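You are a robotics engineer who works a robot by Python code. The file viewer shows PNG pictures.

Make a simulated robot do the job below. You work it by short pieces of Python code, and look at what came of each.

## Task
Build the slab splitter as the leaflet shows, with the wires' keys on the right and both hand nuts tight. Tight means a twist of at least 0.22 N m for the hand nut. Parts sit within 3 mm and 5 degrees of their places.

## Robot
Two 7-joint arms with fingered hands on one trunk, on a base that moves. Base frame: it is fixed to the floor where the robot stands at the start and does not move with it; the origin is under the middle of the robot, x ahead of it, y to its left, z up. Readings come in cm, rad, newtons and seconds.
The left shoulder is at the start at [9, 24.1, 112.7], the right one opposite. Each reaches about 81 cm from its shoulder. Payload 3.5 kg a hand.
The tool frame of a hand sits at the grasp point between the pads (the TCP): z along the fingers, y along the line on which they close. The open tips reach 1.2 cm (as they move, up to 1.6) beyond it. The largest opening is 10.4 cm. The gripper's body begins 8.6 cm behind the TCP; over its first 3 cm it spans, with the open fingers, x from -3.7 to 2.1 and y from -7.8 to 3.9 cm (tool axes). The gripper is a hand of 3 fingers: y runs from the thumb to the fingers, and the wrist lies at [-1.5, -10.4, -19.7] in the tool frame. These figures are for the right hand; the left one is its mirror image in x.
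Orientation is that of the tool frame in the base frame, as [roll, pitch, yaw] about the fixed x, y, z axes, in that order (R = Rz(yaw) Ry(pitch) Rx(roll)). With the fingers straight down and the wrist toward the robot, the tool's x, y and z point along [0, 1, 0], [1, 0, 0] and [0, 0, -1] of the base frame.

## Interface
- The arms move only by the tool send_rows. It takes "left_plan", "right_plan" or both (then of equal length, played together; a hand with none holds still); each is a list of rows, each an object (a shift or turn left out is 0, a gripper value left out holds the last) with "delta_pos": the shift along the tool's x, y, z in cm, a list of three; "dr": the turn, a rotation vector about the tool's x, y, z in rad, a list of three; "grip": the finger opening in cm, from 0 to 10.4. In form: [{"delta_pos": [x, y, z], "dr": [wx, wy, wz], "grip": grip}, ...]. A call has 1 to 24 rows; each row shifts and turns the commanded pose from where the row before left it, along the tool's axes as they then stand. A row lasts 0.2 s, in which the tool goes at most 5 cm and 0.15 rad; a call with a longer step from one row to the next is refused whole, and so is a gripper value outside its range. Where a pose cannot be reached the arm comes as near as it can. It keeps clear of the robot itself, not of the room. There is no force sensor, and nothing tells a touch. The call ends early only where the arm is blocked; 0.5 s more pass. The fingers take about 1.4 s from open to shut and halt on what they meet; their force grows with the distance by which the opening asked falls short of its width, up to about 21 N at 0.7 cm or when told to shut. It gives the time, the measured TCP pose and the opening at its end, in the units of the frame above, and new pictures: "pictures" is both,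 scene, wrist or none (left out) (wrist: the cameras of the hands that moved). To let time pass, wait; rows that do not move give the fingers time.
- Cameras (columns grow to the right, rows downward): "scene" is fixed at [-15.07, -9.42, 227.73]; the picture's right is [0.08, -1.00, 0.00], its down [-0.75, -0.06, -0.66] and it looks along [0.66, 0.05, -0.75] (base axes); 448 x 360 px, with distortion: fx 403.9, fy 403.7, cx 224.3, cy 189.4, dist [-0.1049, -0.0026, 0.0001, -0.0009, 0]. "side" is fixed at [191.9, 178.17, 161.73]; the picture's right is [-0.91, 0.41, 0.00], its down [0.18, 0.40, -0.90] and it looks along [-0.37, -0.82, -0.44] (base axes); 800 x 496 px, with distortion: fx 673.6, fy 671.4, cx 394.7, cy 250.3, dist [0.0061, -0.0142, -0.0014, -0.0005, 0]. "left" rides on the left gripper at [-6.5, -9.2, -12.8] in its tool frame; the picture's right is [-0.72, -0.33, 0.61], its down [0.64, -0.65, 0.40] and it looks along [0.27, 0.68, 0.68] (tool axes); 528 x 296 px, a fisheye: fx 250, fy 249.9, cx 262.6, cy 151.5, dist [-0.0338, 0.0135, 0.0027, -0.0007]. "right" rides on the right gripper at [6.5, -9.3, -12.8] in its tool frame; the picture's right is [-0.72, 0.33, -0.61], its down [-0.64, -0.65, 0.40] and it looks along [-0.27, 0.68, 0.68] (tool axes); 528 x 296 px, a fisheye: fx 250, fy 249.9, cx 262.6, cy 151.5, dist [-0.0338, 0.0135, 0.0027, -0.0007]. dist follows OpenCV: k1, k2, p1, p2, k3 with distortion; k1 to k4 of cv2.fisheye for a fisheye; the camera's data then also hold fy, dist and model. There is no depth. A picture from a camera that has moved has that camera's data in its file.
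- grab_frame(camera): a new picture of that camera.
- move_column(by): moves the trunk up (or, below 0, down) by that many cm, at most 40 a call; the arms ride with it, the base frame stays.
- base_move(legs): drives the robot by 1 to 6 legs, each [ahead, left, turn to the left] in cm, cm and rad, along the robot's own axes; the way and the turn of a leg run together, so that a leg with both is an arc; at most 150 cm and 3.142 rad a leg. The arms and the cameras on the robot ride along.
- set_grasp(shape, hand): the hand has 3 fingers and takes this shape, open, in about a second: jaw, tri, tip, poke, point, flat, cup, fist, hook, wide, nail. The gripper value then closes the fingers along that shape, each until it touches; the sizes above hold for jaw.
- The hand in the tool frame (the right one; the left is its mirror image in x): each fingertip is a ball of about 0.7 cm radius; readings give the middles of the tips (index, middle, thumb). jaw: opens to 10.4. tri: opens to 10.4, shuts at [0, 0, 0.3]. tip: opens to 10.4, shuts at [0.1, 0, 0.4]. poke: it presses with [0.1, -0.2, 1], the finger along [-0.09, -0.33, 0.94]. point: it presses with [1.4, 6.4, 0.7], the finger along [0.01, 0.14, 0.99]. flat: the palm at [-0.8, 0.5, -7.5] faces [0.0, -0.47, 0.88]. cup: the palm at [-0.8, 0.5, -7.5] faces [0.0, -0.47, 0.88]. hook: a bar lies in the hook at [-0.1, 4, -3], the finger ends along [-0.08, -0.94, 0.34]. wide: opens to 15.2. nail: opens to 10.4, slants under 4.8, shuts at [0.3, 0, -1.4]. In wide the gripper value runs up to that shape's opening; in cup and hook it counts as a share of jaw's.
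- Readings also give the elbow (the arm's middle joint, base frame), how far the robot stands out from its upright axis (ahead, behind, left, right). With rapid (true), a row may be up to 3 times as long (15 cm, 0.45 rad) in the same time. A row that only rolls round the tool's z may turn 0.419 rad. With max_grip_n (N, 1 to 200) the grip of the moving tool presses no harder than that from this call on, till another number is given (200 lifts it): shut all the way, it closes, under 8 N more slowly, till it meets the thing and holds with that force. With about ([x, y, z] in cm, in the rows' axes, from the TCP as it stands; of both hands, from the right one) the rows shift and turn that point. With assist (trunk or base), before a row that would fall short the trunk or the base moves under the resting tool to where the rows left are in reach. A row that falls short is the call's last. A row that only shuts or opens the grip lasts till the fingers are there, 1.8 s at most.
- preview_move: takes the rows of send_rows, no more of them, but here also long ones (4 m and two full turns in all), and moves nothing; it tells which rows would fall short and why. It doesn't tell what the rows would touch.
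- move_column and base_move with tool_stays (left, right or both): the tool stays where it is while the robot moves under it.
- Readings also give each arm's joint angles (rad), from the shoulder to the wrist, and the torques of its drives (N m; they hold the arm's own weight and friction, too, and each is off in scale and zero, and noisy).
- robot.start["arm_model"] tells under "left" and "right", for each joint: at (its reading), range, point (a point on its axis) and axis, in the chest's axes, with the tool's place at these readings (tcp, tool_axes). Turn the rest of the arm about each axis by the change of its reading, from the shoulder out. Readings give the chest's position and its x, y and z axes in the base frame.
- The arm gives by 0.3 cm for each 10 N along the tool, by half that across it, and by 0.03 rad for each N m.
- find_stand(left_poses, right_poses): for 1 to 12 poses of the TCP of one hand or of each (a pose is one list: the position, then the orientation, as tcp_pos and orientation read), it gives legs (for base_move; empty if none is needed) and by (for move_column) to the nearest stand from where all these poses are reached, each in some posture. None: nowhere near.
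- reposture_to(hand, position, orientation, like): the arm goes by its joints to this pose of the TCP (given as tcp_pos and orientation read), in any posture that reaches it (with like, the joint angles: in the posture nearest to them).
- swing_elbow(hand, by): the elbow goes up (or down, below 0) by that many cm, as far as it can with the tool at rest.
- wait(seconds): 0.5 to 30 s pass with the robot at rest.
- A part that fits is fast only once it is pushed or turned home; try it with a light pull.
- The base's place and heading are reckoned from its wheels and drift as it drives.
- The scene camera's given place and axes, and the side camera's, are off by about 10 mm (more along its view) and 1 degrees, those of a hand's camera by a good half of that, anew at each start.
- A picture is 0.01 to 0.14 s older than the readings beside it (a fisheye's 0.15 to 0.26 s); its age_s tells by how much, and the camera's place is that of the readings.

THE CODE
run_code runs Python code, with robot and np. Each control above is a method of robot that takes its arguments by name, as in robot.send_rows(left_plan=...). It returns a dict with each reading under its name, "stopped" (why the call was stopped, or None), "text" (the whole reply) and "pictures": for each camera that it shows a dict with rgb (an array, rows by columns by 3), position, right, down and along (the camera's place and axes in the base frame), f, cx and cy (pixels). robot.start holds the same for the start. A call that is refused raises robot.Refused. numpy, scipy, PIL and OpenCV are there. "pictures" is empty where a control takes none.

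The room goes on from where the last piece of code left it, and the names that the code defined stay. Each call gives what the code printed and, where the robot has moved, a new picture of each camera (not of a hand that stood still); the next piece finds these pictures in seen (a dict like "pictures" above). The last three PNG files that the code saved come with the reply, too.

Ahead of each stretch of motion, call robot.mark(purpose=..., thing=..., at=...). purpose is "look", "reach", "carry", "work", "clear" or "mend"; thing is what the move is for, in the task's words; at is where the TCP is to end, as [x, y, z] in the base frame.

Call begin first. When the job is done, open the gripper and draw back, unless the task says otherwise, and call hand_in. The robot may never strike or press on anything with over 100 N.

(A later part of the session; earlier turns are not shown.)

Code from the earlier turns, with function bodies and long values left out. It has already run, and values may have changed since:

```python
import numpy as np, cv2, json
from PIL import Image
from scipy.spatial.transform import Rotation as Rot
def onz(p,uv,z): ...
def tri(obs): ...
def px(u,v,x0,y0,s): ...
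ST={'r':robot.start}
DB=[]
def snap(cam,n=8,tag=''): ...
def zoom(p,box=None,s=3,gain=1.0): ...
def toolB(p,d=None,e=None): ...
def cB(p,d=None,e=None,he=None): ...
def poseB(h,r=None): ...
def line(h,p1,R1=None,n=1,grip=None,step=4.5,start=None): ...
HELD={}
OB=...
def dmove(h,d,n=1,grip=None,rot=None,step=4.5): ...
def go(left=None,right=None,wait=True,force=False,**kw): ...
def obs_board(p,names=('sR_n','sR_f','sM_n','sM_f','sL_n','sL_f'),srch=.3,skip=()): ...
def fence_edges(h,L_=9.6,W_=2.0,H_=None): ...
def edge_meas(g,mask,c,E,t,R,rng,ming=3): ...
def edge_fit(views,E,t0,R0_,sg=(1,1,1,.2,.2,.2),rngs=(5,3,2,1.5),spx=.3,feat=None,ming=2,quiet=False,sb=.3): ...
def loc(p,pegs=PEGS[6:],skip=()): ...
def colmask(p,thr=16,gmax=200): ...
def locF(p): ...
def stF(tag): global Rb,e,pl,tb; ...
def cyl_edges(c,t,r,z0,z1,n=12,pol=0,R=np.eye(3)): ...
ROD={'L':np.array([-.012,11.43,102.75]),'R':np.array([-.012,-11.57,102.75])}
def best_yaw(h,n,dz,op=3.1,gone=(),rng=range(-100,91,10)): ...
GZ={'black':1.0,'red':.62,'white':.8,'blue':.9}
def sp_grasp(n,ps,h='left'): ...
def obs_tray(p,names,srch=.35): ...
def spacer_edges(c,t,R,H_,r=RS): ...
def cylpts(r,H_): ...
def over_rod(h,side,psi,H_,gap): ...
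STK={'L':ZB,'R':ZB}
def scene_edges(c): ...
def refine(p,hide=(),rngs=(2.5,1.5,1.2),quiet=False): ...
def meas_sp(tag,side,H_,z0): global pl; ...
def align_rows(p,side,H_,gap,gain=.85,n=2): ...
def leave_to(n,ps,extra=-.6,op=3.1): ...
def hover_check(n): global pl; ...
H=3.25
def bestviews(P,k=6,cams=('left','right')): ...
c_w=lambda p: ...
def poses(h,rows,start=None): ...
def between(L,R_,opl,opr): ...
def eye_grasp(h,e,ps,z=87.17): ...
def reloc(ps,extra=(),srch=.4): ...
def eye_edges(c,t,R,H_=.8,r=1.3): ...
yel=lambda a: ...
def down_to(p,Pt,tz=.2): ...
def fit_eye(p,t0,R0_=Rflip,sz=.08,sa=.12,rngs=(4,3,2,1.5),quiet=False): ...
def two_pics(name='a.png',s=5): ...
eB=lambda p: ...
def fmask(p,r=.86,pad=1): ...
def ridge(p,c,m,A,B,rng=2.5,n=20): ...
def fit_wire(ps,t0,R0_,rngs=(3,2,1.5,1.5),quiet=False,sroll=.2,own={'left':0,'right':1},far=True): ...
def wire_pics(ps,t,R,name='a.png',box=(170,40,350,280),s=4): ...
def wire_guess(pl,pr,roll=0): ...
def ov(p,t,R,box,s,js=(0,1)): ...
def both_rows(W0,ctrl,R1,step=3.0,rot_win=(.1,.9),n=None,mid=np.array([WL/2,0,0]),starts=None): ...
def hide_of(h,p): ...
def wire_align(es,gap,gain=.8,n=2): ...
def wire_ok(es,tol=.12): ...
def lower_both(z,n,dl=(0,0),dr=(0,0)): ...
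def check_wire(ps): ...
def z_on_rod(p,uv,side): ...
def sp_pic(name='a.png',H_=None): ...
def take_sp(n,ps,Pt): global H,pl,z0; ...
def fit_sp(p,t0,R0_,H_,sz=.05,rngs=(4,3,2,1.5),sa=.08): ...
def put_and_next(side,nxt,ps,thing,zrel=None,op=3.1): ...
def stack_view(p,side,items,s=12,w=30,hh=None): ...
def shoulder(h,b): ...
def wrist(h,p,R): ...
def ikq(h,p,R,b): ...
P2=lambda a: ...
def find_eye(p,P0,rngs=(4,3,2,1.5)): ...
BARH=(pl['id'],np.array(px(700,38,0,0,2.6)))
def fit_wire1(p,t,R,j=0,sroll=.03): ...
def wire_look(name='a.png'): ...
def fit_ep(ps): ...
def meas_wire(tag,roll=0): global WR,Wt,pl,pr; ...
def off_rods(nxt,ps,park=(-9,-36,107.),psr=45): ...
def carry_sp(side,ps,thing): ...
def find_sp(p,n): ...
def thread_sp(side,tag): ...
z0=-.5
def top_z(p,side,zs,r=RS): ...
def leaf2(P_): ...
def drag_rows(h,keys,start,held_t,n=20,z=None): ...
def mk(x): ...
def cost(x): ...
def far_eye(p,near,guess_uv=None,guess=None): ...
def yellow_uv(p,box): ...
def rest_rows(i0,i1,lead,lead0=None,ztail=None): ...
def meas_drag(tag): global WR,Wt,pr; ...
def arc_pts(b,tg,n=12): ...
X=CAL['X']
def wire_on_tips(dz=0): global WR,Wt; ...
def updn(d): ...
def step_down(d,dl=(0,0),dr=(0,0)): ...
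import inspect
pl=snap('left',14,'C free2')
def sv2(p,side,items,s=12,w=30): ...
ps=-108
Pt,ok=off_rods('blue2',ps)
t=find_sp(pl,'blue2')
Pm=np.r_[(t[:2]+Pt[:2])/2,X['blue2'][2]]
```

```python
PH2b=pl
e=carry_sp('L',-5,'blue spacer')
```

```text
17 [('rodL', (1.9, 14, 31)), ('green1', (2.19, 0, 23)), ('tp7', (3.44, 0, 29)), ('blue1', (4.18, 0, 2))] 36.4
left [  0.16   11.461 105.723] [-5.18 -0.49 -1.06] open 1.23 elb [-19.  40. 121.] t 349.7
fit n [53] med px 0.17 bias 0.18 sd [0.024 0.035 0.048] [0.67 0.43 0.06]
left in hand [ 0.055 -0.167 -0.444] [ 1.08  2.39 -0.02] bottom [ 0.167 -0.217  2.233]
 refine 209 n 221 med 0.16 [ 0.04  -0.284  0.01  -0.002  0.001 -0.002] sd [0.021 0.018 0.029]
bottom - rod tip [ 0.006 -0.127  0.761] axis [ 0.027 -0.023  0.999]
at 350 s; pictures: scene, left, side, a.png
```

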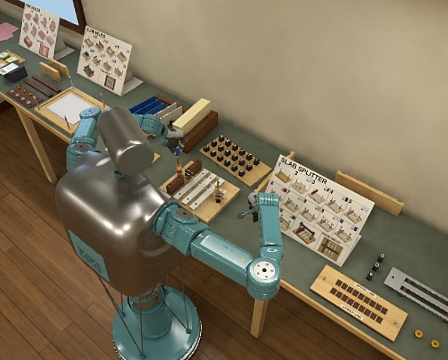

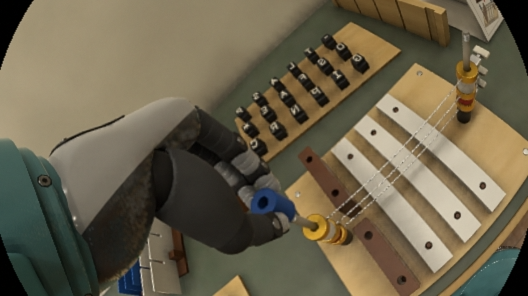

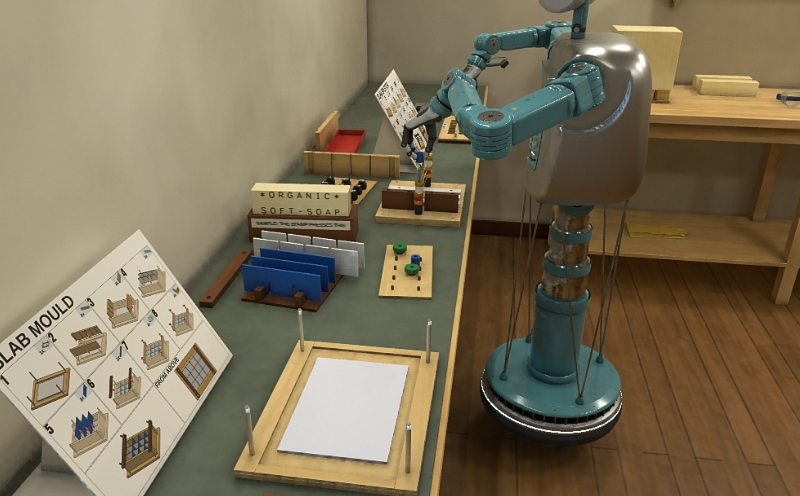

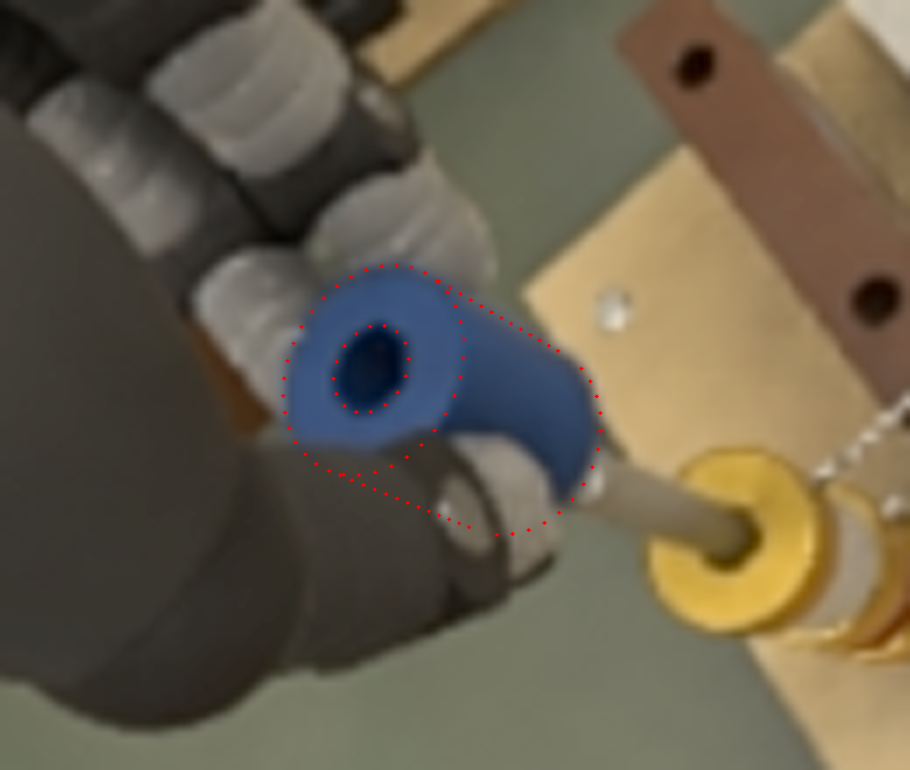

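```python
BS=np.array([.05,.06,0])
def align2(p,side,H_,gap,gain,n=2):
    h=p['cam']; t,R=HELD[h]; P_,R_=toolB(p); b=P_+R_@(t+R@[0,0,-H_]); Q=Rot.align_vectors([[0,0,1.]],[R_@R[:,2]])[0].as_matrix()
    goal=ROD[side]+BS+[0,0,gap]; goal[:2]=b[:2]+gain*(goal[:2]-b[:2])
    return line(h,goal+Q@(P_-b),Q@R_,n=n,start=(P_,R_))
def thread2(side,tag):
    go(align2(pl,side,H,.2,.75)); e,o=meas_sp(tag+' near',side,H,z0); e=e-BS
    if np.linalg.norm(e[:2])>=.1:
        go(align2(pl,side,H,.1,.55)); e,o=meas_sp(tag+' near2',side,H,z0); e=e-BS
    if np.linalg.norm(e[:2])<.115:
        za=poseB('left')[0][2]; d=e[2]+.6; go(dmove('left',[-.3*e[0],-.3*e[1],-d],n=3)); print('asked',d,'went',za-poseB('left')[0][2]); e,o=meas_sp(tag+' in',side,H,z0)
    sp_pic(); return e
e=thread2('L','blueL')
```

```text
left [  0.081  11.57  105.088] [-5.2   0.78 -2.41] open 1.23 elb [-20.  41. 120.] t 350.9
fit n [57] med px 0.16 bias 0.21 sd [0.024 0.036 0.047] [0.59 0.38 0.06]
left in hand [ 0.06  -0.156 -0.429] [ 0.27  2.26 -0.01] bottom [ 0.166 -0.168  2.249]
 refine 210 n 223 med 0.18 [-0.025 -0.245  0.025 -0.001  0.001 -0.002] sd [0.022 0.017 0.029]
bottom - rod tip [-0.012  0.014  0.169] axis [-0.008  0.004  1.   ]
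left [  0.158  11.622 104.382] [-5.21  0.78 -2.28] open 1.22 elb [-20.  41. 120.] t 352.2
asked 0.7690938887650901 went 0.7055733449559227
fit n [52] med px 0.16 bias 0.24 sd [0.026 0.038 0.049] [0.73 0.4  0.06]
left in hand [ 0.037 -0.151 -0.432] [ 0.64  2.71 -0.01] bottom [ 0.164 -0.181  2.245]
 refine 211 n 217 med 0.16 [-0.029 -0.264  0.059 -0.003  0.001 -0.001] sd [0.021 0.017 0.028]
bottom - rod tip [ 0.007  0.001 -0.513] axis [-0.002 -0.004  1.   ]
at 352 s; pictures: scene, left, side, a.png
```

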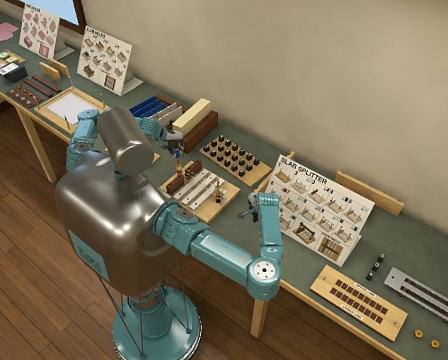

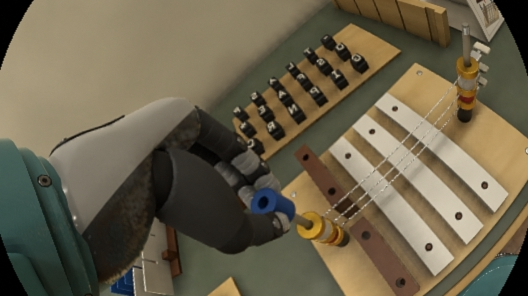

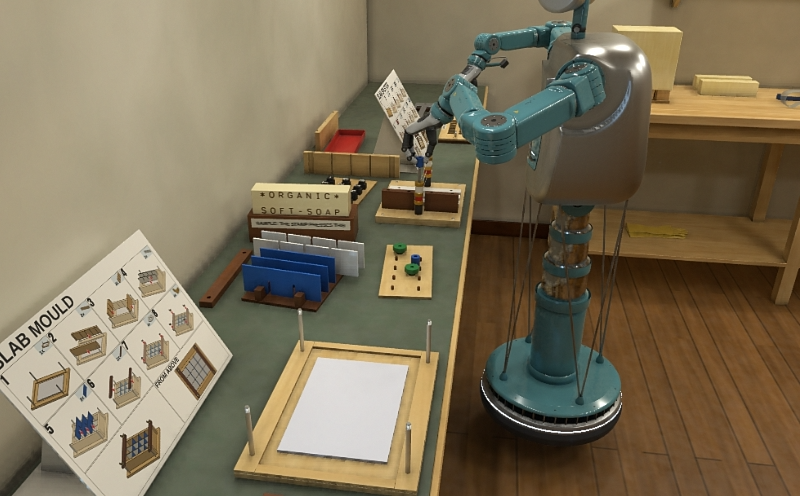

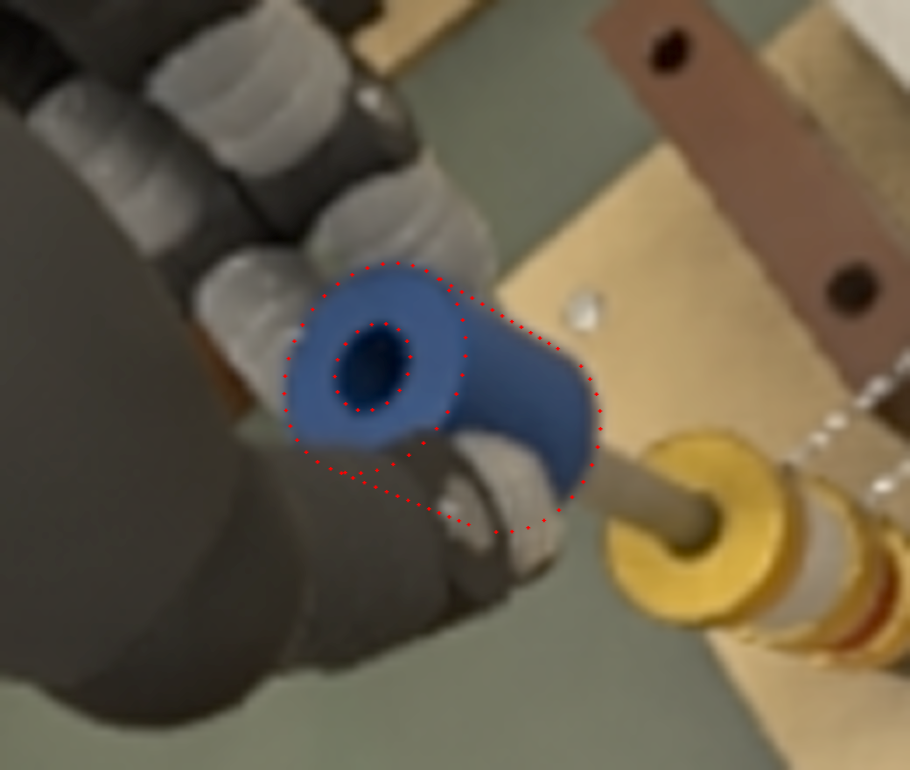

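```python
za=poseB('left')[0][2]; go(dmove('left',[0,0,-1.0],n=2)); w=za-poseB('left')[0][2]; print(w)
e,o=meas_sp('blueL in2','L',H,z0); sp_pic()
if w>.85 and e[2]<-1.3:
    Pt,ok=put_and_next('L','blue1',0,'blue spacer'); print(Pt,ok)
```

```text
left [  0.184  11.69  103.429] [-5.21  0.88 -2.33] open 1.18 elb [-20.  41. 119.] t 353.6
0.9532656117867901
fit n [58] med px 0.15 bias 0.21 sd [0.024 0.036 0.047] [0.62 0.38 0.06]
left in hand [ 0.009 -0.131 -0.446] [ 0.79  3.16 -0.01] bottom [ 0.157 -0.168  2.23 ]
 refine 212 n 211 med 0.16 [-0.037 -0.229  0.017 -0.002  0.002 -0.002] sd [0.022 0.018 0.028]
bottom - rod tip [ 0.004  0.097 -1.516] axis [ 0.    -0.012  1.   ]
left [  0.022  11.725 100.055] [-5.22  0.94 -2.31] open 1.18 elb [-21.  41. 118.] t 354.3
left [  0.088  11.708 104.563] [-5.21  0.84 -2.38] open 3.09 elb [-20.  41. 120.] t 356.2
10 [('blue1', (1.69, 9, 2)), ('rodL', (2.11, 0, 0)), ('green2', (2.86, 9, 1)), ('tp5', (3.54, 9, 2))]
left [-2.729 40.881 91.702] [ 0.12 -0.   -0.07] open 3.08 elb [-37.  49. 125.] t 359.2
hole [0.001 0.237 0.   ] 0.47614047 59.675114
[-2.813 41.467 89.338] True
at 359 s; pictures: scene, left, side, a.png
```

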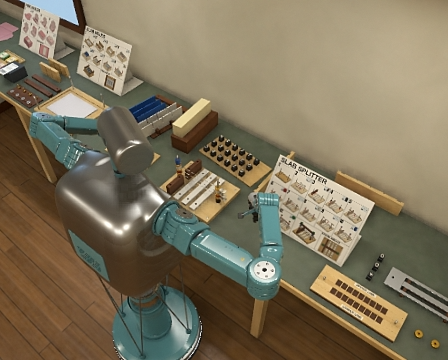

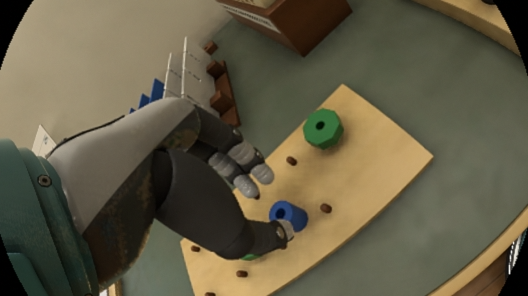

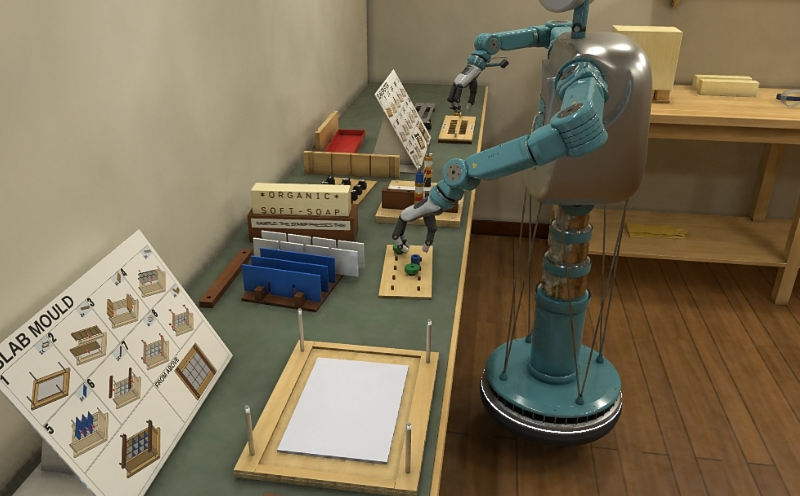

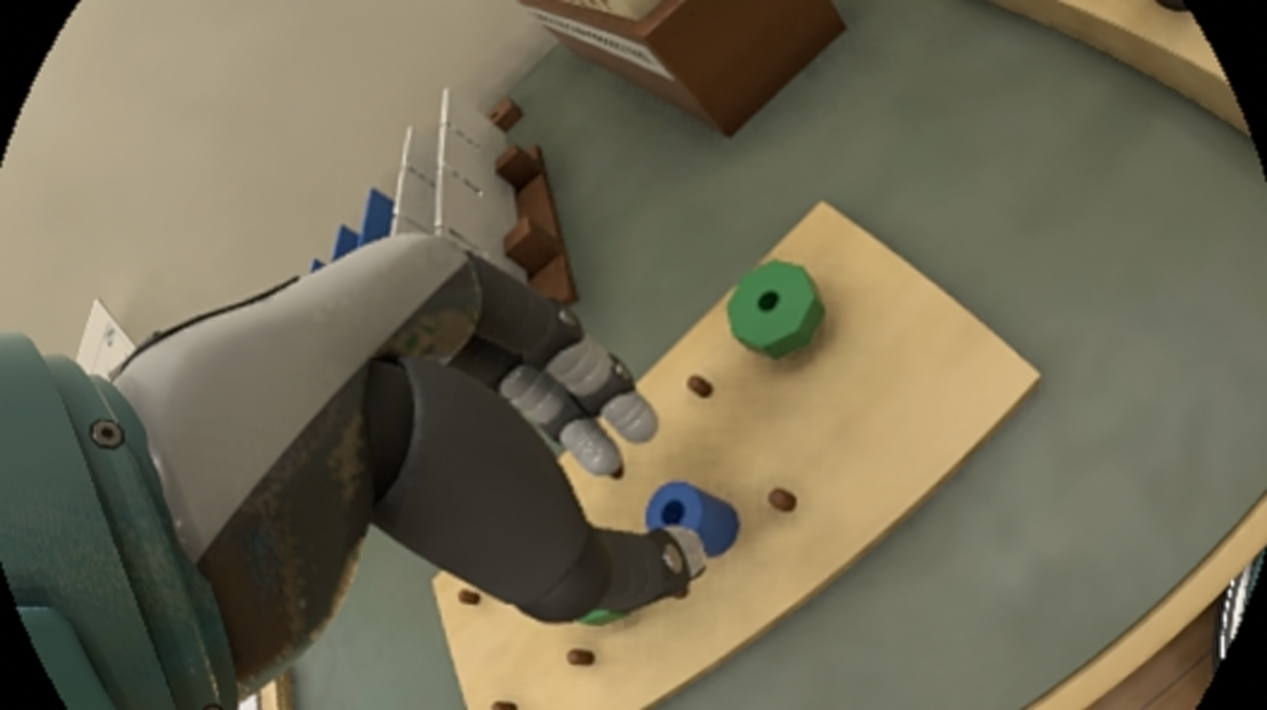

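```python
PH1=pl
t=find_sp(pl,'blue1'); print(t,Pt)
Pm=np.r_[(t[:2]+Pt[:2])/2,X['blue1'][2]]
assert np.linalg.norm(t[:2]-Pt[:2])<.15
take_sp('blue1',0,Pm); PH1b=pl
assert 1.0<ST['r']['left_opening']<2 and np.linalg.norm(HELD['left'][0][:2]-[.15,-.1])<.3
e=carry_sp('R',-24,'blue spacer')
```

```text
fit n [55] med px 0.15 bias 0.19 sd [0.021 0.014 0.034] [0.11 0.11 0.06]
  blue1 off [ 0.093  0.208 -0.057] in tool [0.541 0.008 2.437]
[-2.721 41.438 89.281] [-2.813 41.467 89.338]
left [-2.699 41.053 88.892] [ 0.17  0.01 -0.07] open 1.4 elb [-36.  49. 124.] t 361.9
[ 0.401 -0.033 -0.42 ]
fit n [53] med px 0.15 bias 0.23 sd [0.023 0.034 0.043] [0.64 0.37 0.06]
left in hand [ 0.327 -0.031 -0.408] [ 0.15 -0.21  0.  ] bottom [ 0.317 -0.038  2.272]
17 [('green2', (2.74, 0, 23)), ('rodR', (3.34, 14, 33)), ('tp5', (3.39, 0, 25)), ('tp7', (3.63, 0, 31))] 16.8
left [ -0.402 -11.691 105.833] [-24.1    0.26   0.2 ] open 1.23 elb [-10.  21. 120.] t 366.3
fit n [56] med px 0.16 bias 0.24 sd [0.025 0.037 0.049] [0.64 0.37 0.06]
left in hand [ 0.351  0.031 -0.368] [ 0.36 -0.45  0.  ] bottom [0.33  0.014 2.312]
 refine 215 n 76 med 0.15 [-0.015 -0.294 -0.01  -0.001  0.001  0.001] sd [0.042 0.019 0.042]
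bottom - rod tip [-0.202 -0.152  0.767] axis [0.004 0.004 1.   ]
at 366 s; pictures: scene, left, side, a.png
```

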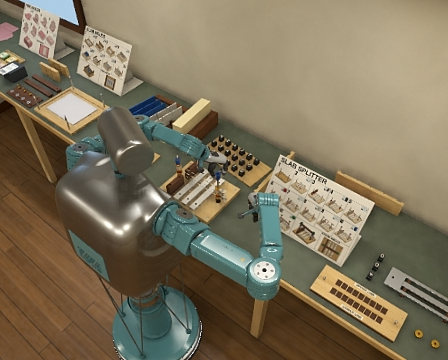

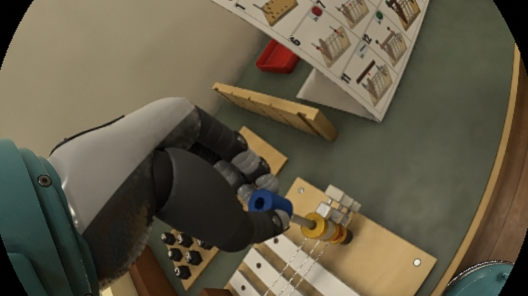

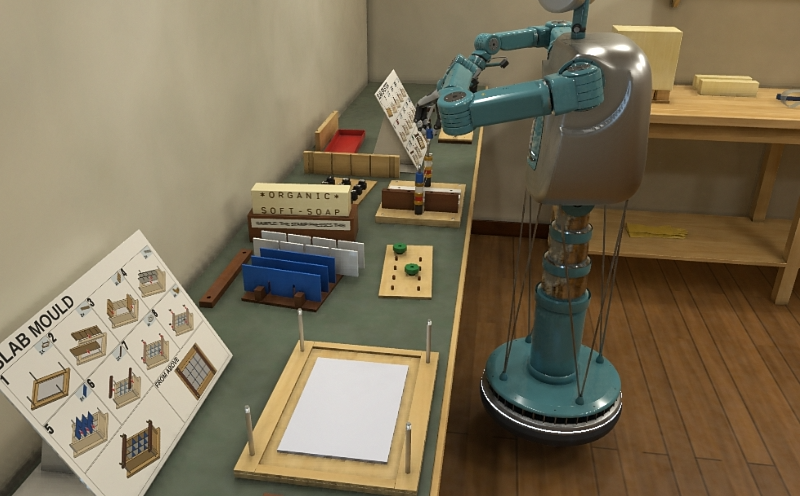

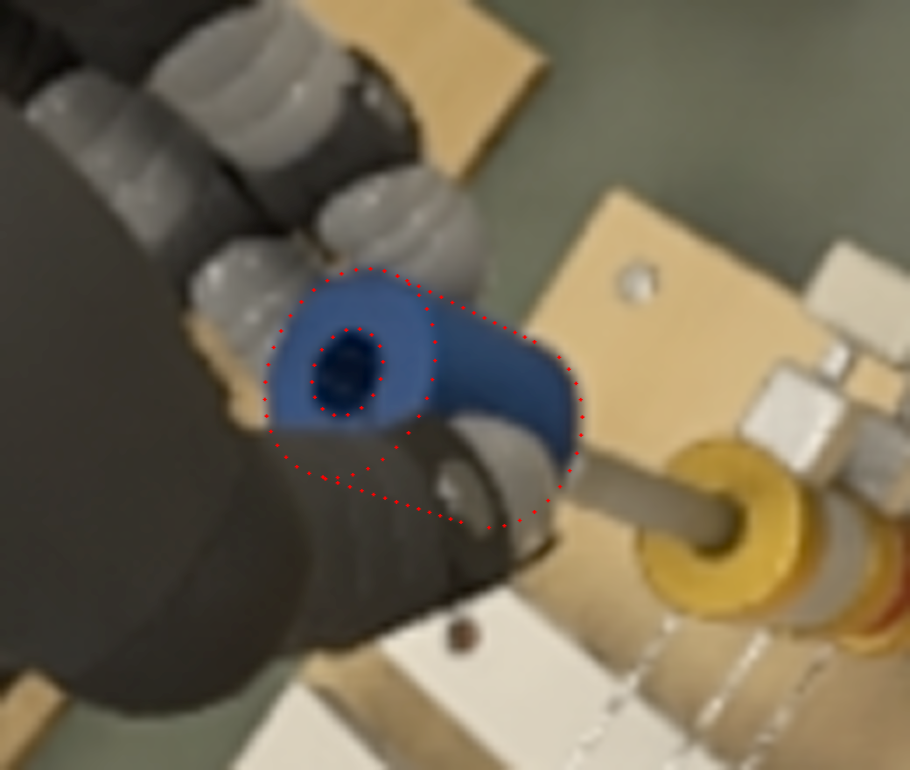

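```python
e=thread2('R','blueR')
```

```text
left [ -0.186 -11.67  105.1  ] [-24.18   0.49   0.67] open 1.23 elb [-11.  22. 120.] t 367.4
fit n [57] med px 0.14 bias 0.24 sd [0.025 0.037 0.049] [0.64 0.37 0.06]
left in hand [ 0.353  0.031 -0.365] [ 0.33 -0.57 -0.  ] bottom [0.327 0.015 2.315]
 refine 216 n 73 med 0.17 [-0.003 -0.249 -0.003 -0.001  0.     0.001] sd [0.042 0.018 0.042]
bottom - rod tip [ 0.077 -0.025  0.067] axis [-0.003  0.001  1.   ]
left [ -0.23  -11.621 104.526] [-24.18   0.55   0.7 ] open 1.24 elb [-11.  22. 119.] t 368.8
asked 0.666658018817705 went 0.5739067884458109
fit n [58] med px 0.16 bias 0.24 sd [0.025 0.037 0.048] [0.64 0.37 0.06]
left in hand [ 0.34   0.033 -0.372] [-0.4   0.63 -0.  ] bottom [0.369 0.052 2.308]
 refine 217 n 70 med 0.15 [-0.028 -0.233 -0.02  -0.001  0.001  0.001] sd [0.042 0.019 0.041]
bottom - rod tip [ 0.03   0.02  -0.536] axis [-0.024 -0.013  1.   ]
at 369 s; pictures: scene, left, side, a.png
```

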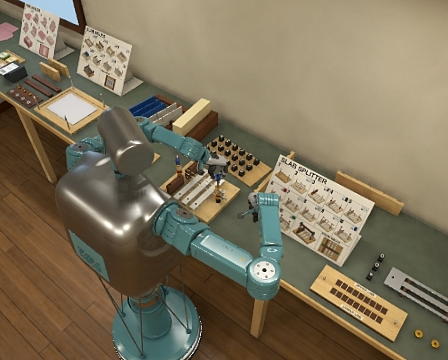

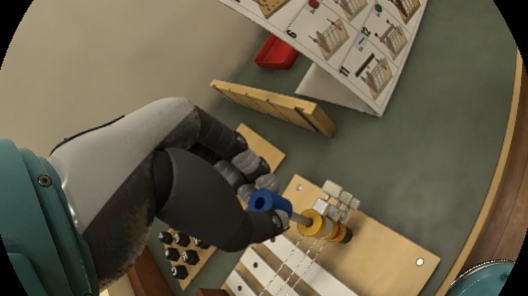

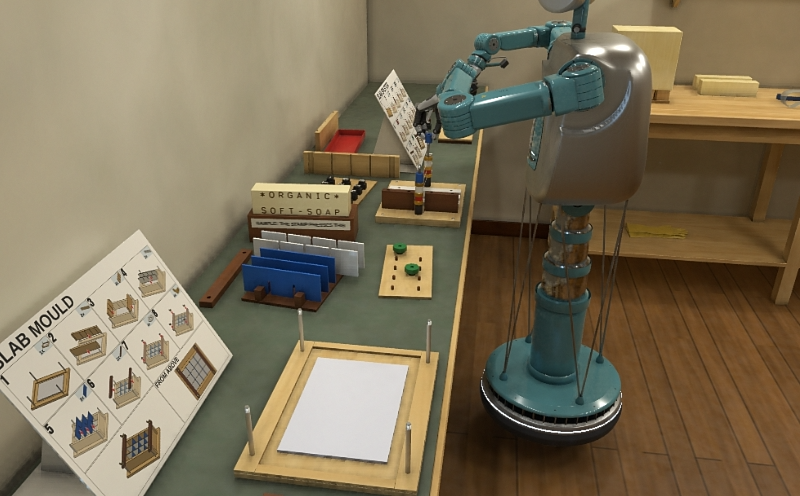

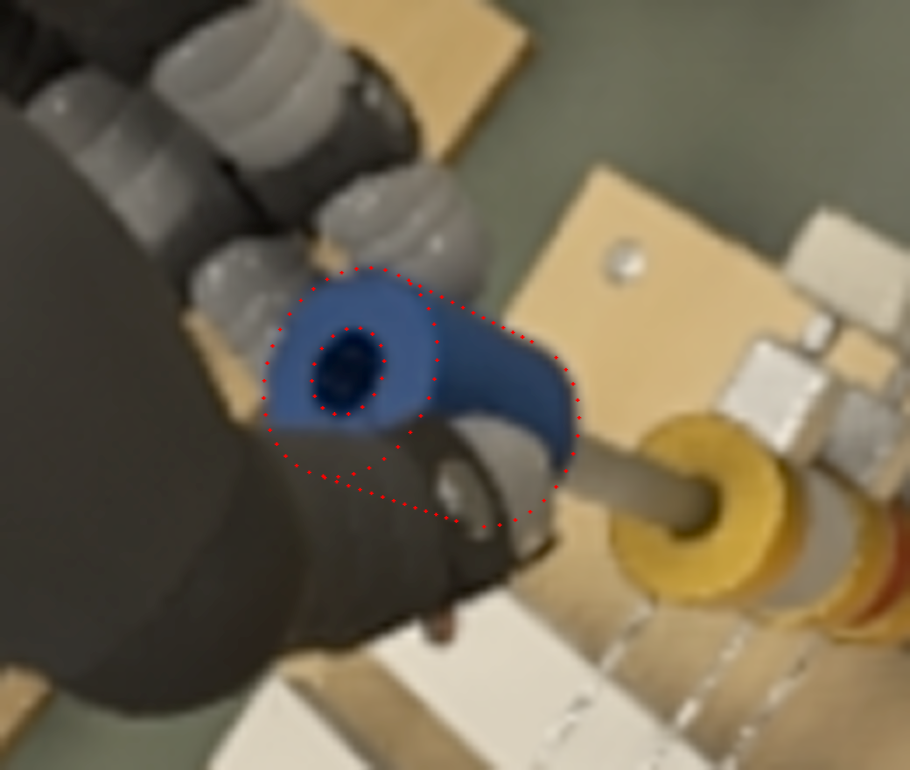

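```python
za=poseB('left')[0][2]; go(dmove('left',[0,0.02,-1.0],n=2)); w=za-poseB('left')[0][2]; print(w)
e,o=meas_sp('blueR in2','R',H,z0); sp_pic()
if w>.85 and e[2]<-1.3:
    put_and_next('R',None,0,'blue spacer')
    pl=snap('left',14,'blue done'); pr=snap('right',14,'blue done'); print(STK)
    Image.fromarray(zoom(pl,None,2.4,1.2)).save('a.png')
```

```text
left [ -0.16  -11.639 103.394] [-24.14   0.54   0.7 ] open 1.36 elb [-11.  22. 119.] t 370.2
1.1320863515193338
fit n [54] med px 0.15 bias 0.19 sd [0.026 0.039 0.05 ] [0.72 0.38 0.06]
left in hand [ 0.321  0.015 -0.382] [-0.4  0.8 -0. ] bottom [0.359 0.033 2.298]
 refine 218 n 61 med 0.13 [ 0.027 -0.181  0.018 -0.    -0.001  0.001] sd [0.042 0.024 0.041]
bottom - rod tip [ 0.091  0.03  -1.654] axis [-0.026 -0.017  1.   ]
left [ -0.17  -11.724 100.049] [-24.16   0.53   0.69] open 1.28 elb [-11.  22. 117.] t 371.0
left [ -0.213 -11.683 104.715] [-24.11   0.51   0.64] open 3.21 elb [-11.  22. 120.] t 373.5
{'L': 100.4, 'R': 100.4}
at 373 s; pictures: scene, left, side, a.png
```

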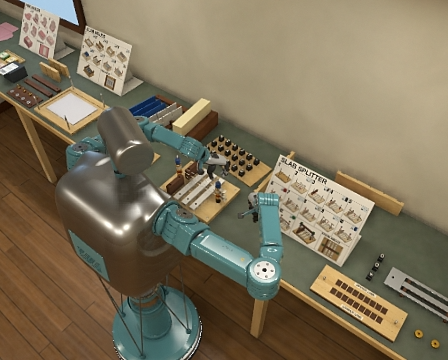

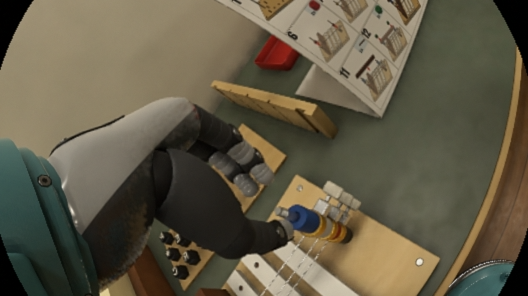

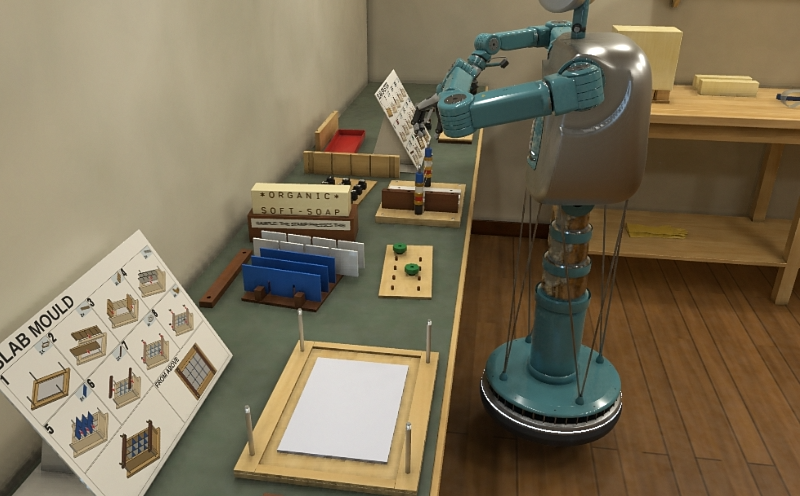

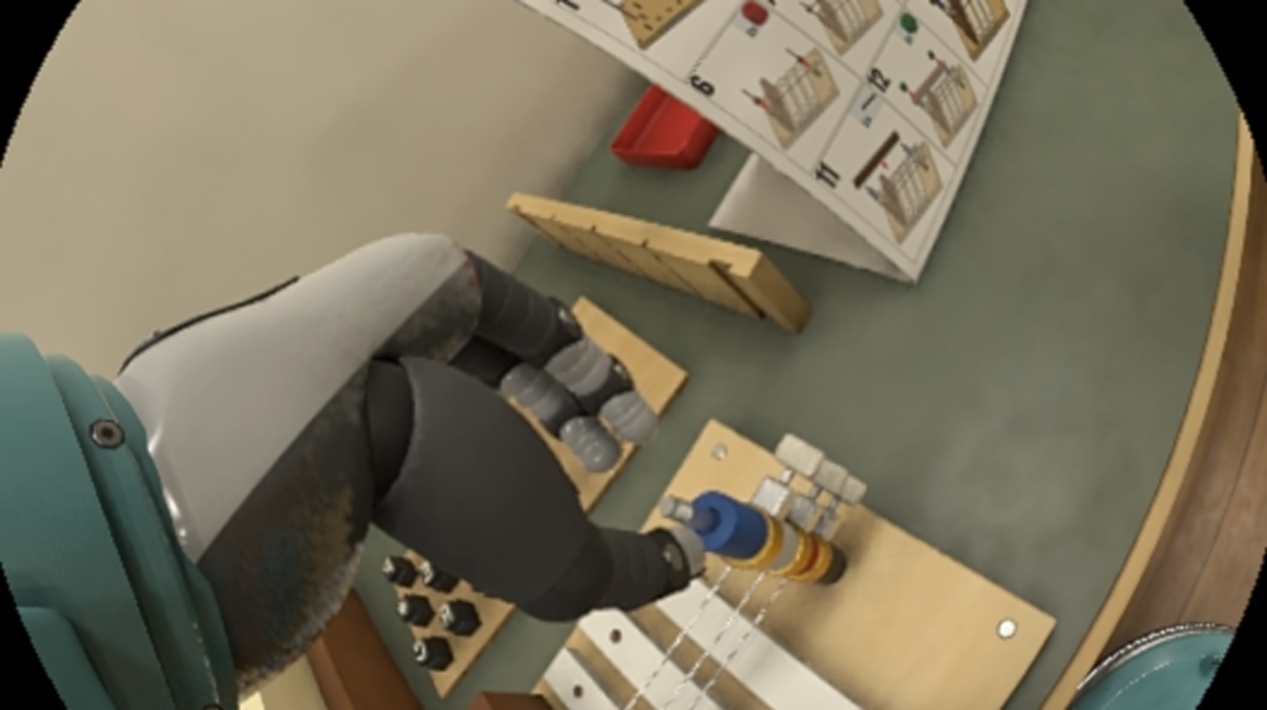

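```python
refine(pl); print(top_z(pl,'R',100.4))
ps_=snap('side',20,'bar side')
Image.fromarray(zoom(ps_,(170,170,380,320),7,1.2)).save('a.png')
Image.fromarray(np.hstack([zoom(pl,(330,0,430,110),8,1.2),zoom(pl,(260,180,370,260),7,1.2)[:880] if False else zoom(pl,(262,165,362,275),8,1.2)])).save('b.png')
print(BARH); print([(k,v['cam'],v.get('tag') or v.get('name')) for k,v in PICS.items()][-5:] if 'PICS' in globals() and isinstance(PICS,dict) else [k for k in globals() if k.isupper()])
print(pl.keys())
```

```text
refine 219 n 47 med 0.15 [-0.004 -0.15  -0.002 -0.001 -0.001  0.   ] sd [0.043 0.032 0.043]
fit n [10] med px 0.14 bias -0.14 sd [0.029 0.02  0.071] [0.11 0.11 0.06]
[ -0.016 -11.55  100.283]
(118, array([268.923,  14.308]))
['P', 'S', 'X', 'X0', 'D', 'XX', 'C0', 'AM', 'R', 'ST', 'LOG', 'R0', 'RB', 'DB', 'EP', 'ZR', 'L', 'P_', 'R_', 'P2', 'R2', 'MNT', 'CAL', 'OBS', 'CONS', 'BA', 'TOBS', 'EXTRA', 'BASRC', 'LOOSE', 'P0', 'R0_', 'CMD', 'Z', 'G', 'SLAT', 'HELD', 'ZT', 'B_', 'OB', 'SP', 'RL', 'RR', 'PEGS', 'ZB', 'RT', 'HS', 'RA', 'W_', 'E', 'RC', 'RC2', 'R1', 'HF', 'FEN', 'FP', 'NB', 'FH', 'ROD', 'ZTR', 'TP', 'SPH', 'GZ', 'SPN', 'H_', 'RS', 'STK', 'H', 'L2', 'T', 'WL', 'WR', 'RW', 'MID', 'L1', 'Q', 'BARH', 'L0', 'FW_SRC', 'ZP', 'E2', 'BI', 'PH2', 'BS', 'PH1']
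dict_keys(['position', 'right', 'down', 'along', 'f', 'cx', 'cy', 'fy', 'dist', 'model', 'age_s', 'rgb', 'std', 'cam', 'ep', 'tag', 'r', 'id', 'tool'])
at 373 s; pictures: a.png, b.png
```

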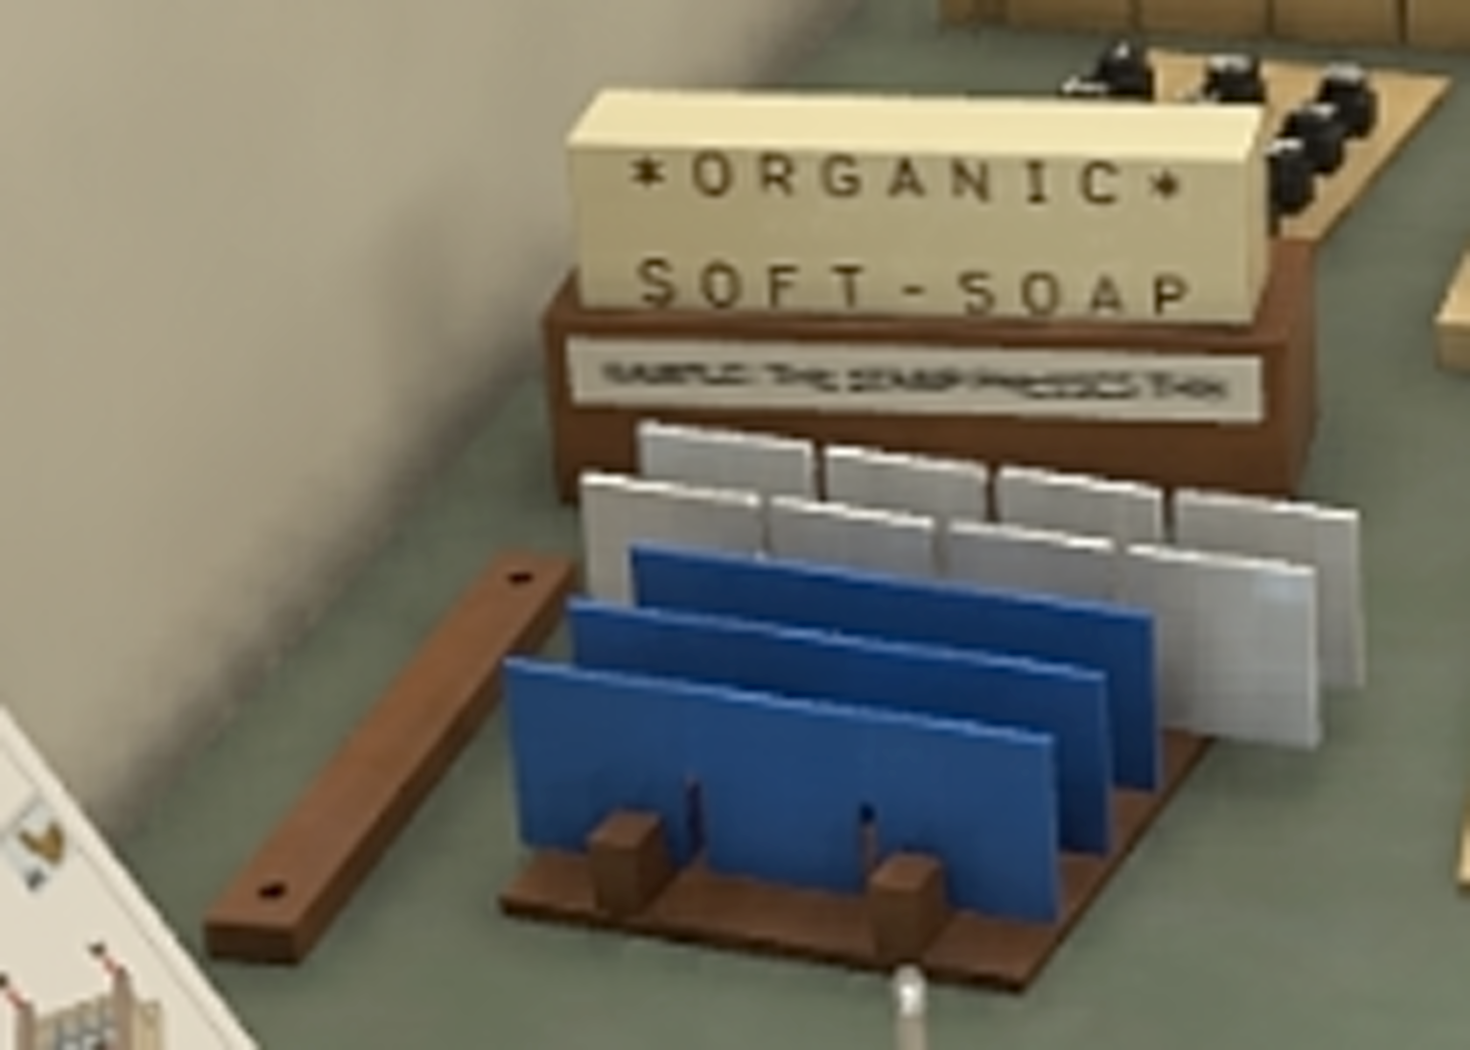

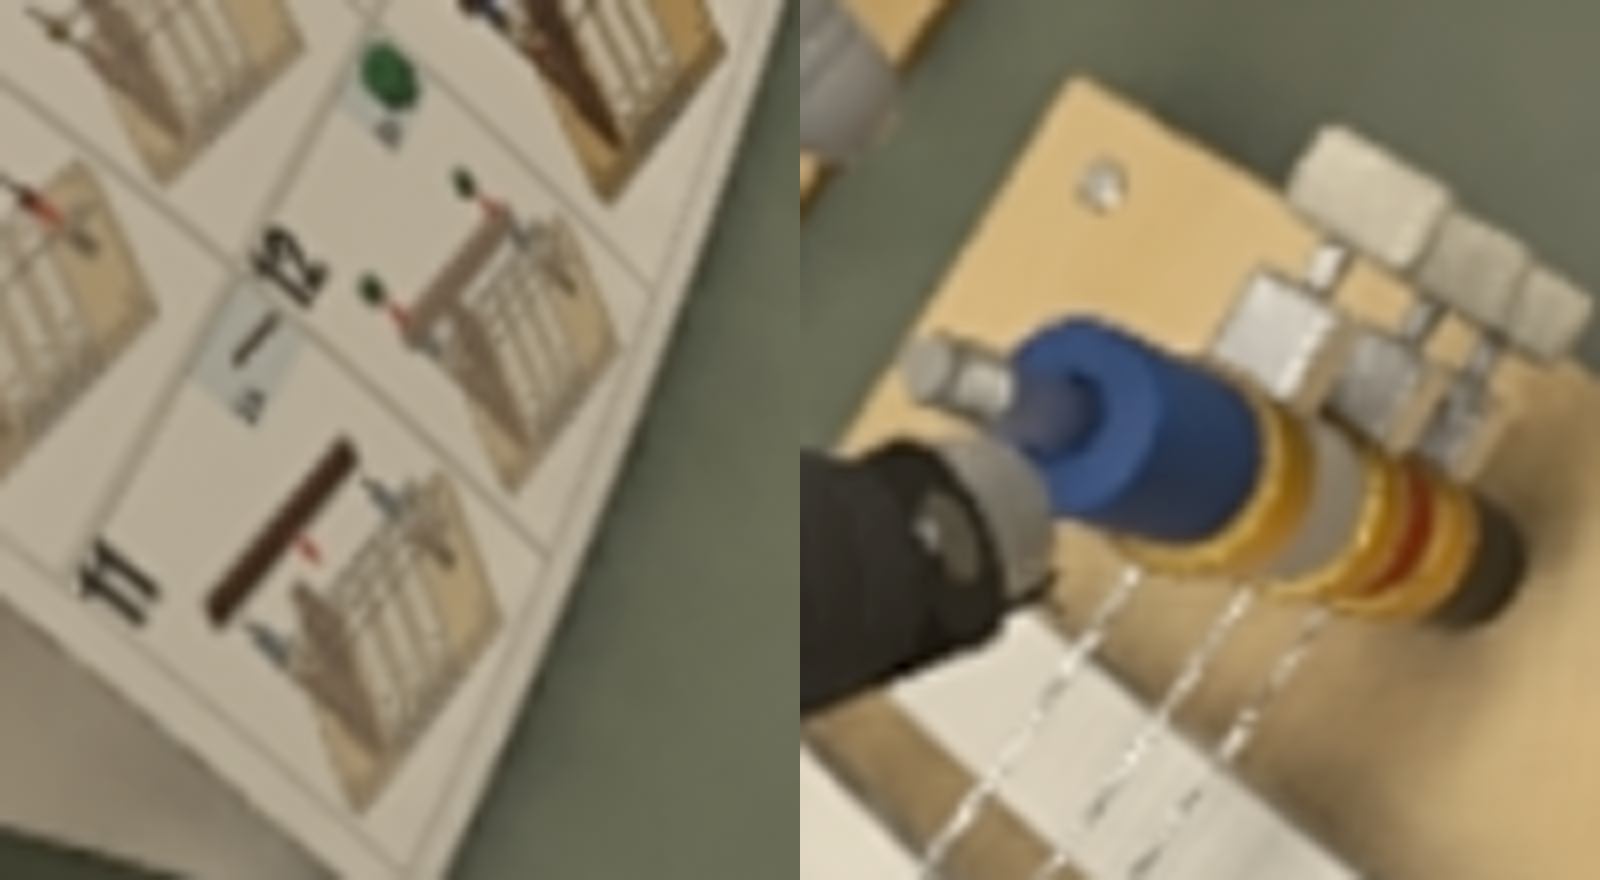

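```python
for P in ([41,65,87.4],[41,42,87.4],[36,63,94],[36,50,94]):
    print(P); [print('  ',a) for a in bestviews(np.array(P,float),k=7)]
cs=cB(ps_)
for nm,uv,z in [('hL',(272,890),87.35),('hR',(519,578),87.35),('c1',(205,922),87.35),('c2',(297,925),87.35),('c2b',(297,965),86.05),('c1b',(208,962),86.05),('c3',(503,555),87.35),('c4',(572,558),87.35),('rack1',(500,912),86.05),('rack2',(1025,992),86.05),('blue1 bot',(520,845),87.0),('blue1 botn',(1057,920),87)]:
    print(nm,onz(cs,np.array([px(*uv,170,170,7)]),z)[0].round(2))
sc=snap('scene',20,'bar scene'); Image.fromarray(zoom(sc,(100,70,230,170),10,1.3)).save('a.png')
```

```text
[41, 65, 87.4]
   (np.float64(41.0), 118, 'left', 'B hover', array([270.,  13.]))
   (np.float64(52.0), 103, 'left', 'red1 held', array([207.,  31.]))
   (np.float64(52.5), 150, 'left', 'white1 hover', array([244.,  15.]))
   (np.float64(53.0), 102, 'left', 'red1 hover', array([216.,  39.]))
   (np.float64(53.0), 173, 'left', 'C hover2', array([238.,   9.]))
   (np.float64(53.2), 177, 'left', 'C lift', array([238.,   9.]))
   (np.float64(53.4), 171, 'right', 'C drag3', array([346.,  51.]))
[41, 42, 87.4]
   (np.float64(55.5), 214, 'left', 'blue1 held', array([198.,  38.]))
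   (np.float64(56.2), 70, 'left', 'black2 held', array([205.,  32.]))
   (np.float64(56.3), 213, 'left', 'blue1 hover', array([207.,  46.]))
   (np.float64(57.0), 68, 'left', 'black2 hover', array([216.,  41.]))
   (np.float64(72.9), 180, 'right', 'C up', array([377., 266.]))
   (np.float64(82.6), 46, 'right', 'stand4', array([287.,  56.]))
   (np.float64(94.6), 31, 'right', 'after B', array([291.,  44.]))
[36, 63, 94]
   (np.float64(45.4), 103, 'left', 'red1 held', array([185.,  15.]))
   (np.float64(46.0), 102, 'left', 'red1 hover', array([196.,  25.]))
   (np.float64(48.1), 171, 'right', 'C drag3', array([379.,  49.]))
   (np.float64(48.6), 172, 'right', 'C free', array([369.,  56.]))
   (np.float64(51.7), 60, 'left', 'black1 grip', array([172.,  29.]))
   (np.float64(52.4), 59, 'left', 'black1 hover', array([186.,  39.]))
   (np.float64(52.5), 70, 'left', 'black2 held', array([122., 100.]))
[36, 50, 94]
   (np.float64(49.8), 70, 'left', 'black2 held', array([160.,  47.]))
   (np.float64(50.4), 68, 'left', 'black2 hover', array([174.,  57.]))
   (np.float64(51.1), 117, 'right', 'ep6', array([359., 254.]))
   (np.float64(51.1), 214, 'left', 'blue1 held', array([150.,  56.]))
   (np.float64(51.7), 213, 'left', 'blue1 hover', array([160.,  64.]))
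   (np.float64(53.7), 171, 'right', 'C drag3', array([414.,  99.]))
   (np.float64(54.2), 172, 'right', 'C free', array([405., 104.]))
hL [40.65 64.83 87.35]
hR [40.77 41.94 87.35]
c1 [41.93 67.08 87.35]
c2 [39.01 66.8  87.35]
c2b [39.05 67.09 86.05]
c1b [41.89 67.35 86.05]
c3 [42.01 40.19 87.35]
c4 [39.45 40.04 87.35]
rack1 [33.92 62.92 86.05]
rack2 [16.03 65.14 86.05]
blue1 bot [34.14 60.21 87.  ]
blue1 botn [15.7  62.22 87.  ]
at 373 s; pictures: a.png
```

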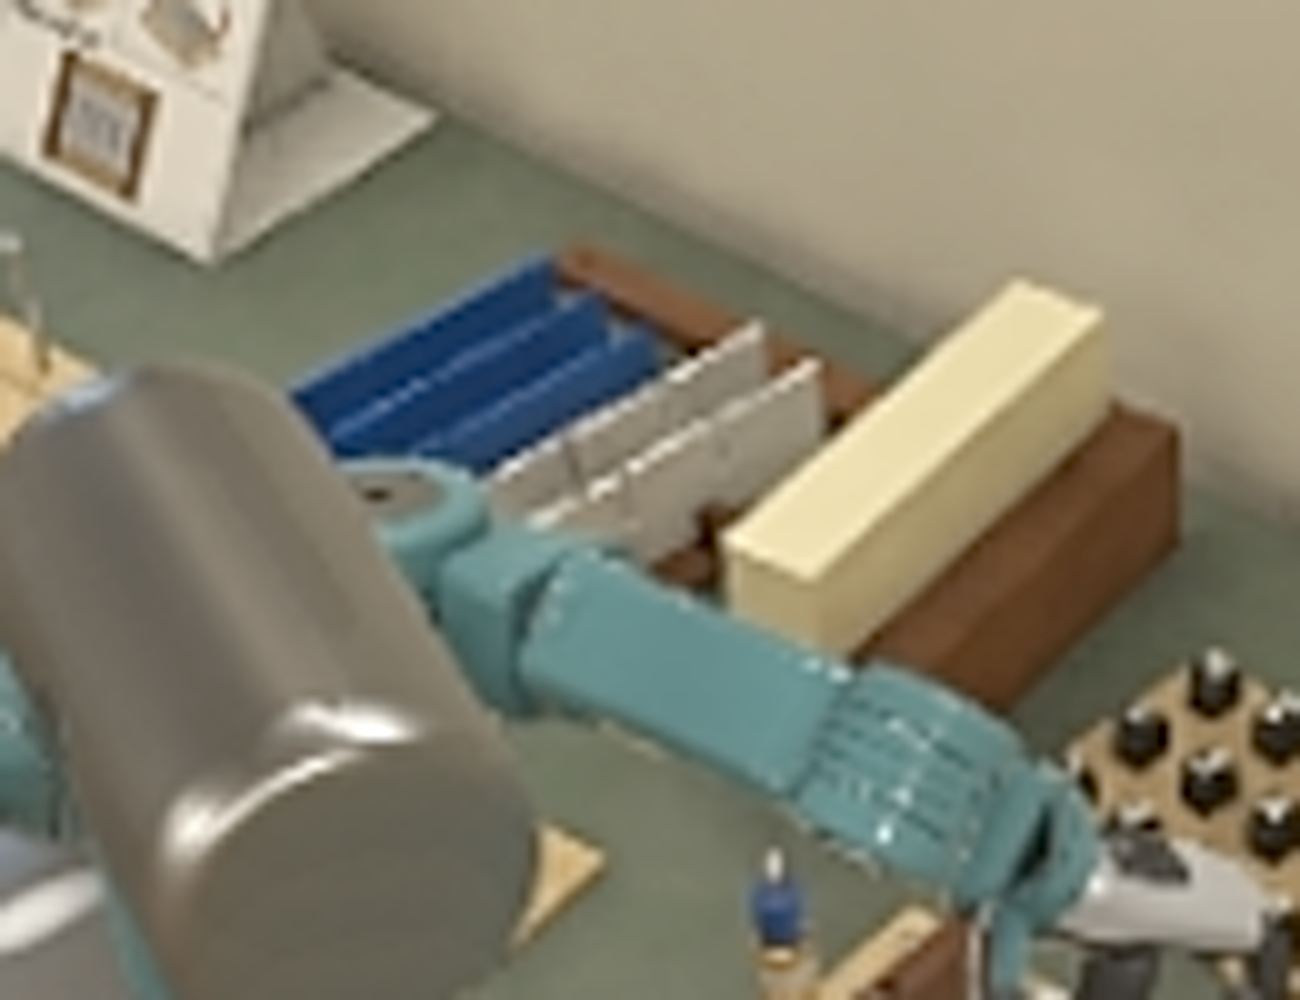

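```python
byid={p['id']:p for p in DB}
Image.fromarray(zoom(byid[171],(320,0,480,130),9,1.3)).save('a.png')
Image.fromarray(zoom(byid[214],(90,0,250,130),9,1.3)).save('b.png')
Image.fromarray(zoom(byid[118],(200,0,360,110),9,1.3)).save('c.png')
csn=cB(sc)
S_=lambda uv:(cs,px(*uv,170,170,7)); C_=lambda uv:(csn,px(*uv,100,70,10))
for nm,a,b in [('blueA far',(505,660),(548,258)),('blueB far',(570,600),(597,293)),('blueC far',(630,547),(645,328)),('whiteA far',(582,477),(760,322)),('whiteB far',(640,425),(818,362)),('holeL',(272,890),(585,255)),('soap1',(570,140),(1020,280)),('soap2',(603,90),(1103,315))]:
    print(nm,tri([S_(a),C_(b)]))
```

```text
blueA far (array([33.679, 60.646, 93.94 ]), [array([0.5, 0.4]), array([ 0.1, -0.2])])
blueB far (array([33.068, 56.215, 93.932]), [array([0.6, 0.5]), array([ 0.1, -0.3])])
blueC far (array([32.47 , 51.97 , 93.869]), [array([0.6, 0.5]), array([ 0.2, -0.3])])
whiteA far (array([36.094, 46.972, 94.109]), [array([-0.3, -0.3]), array([-0.1,  0.2])])
whiteB far (array([35.592, 42.242, 93.973]), [array([-0.2, -0.1]), array([-0. ,  0.1])])
holeL (array([40.389, 65.561, 87.885]), [array([-0.5, -0.4]), array([-0.1,  0.2])])
soap1 (array([ 41.031,  32.296, 100.671]), [array([-0.1, -0.1]), array([-0. ,  0.1])])
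soap2 (array([ 41.527,  27.051, 100.629]), [array([0.1, 0.1]), array([ 0. , -0.1])])
at 373 s; pictures: a.png, b.png, c.png
```

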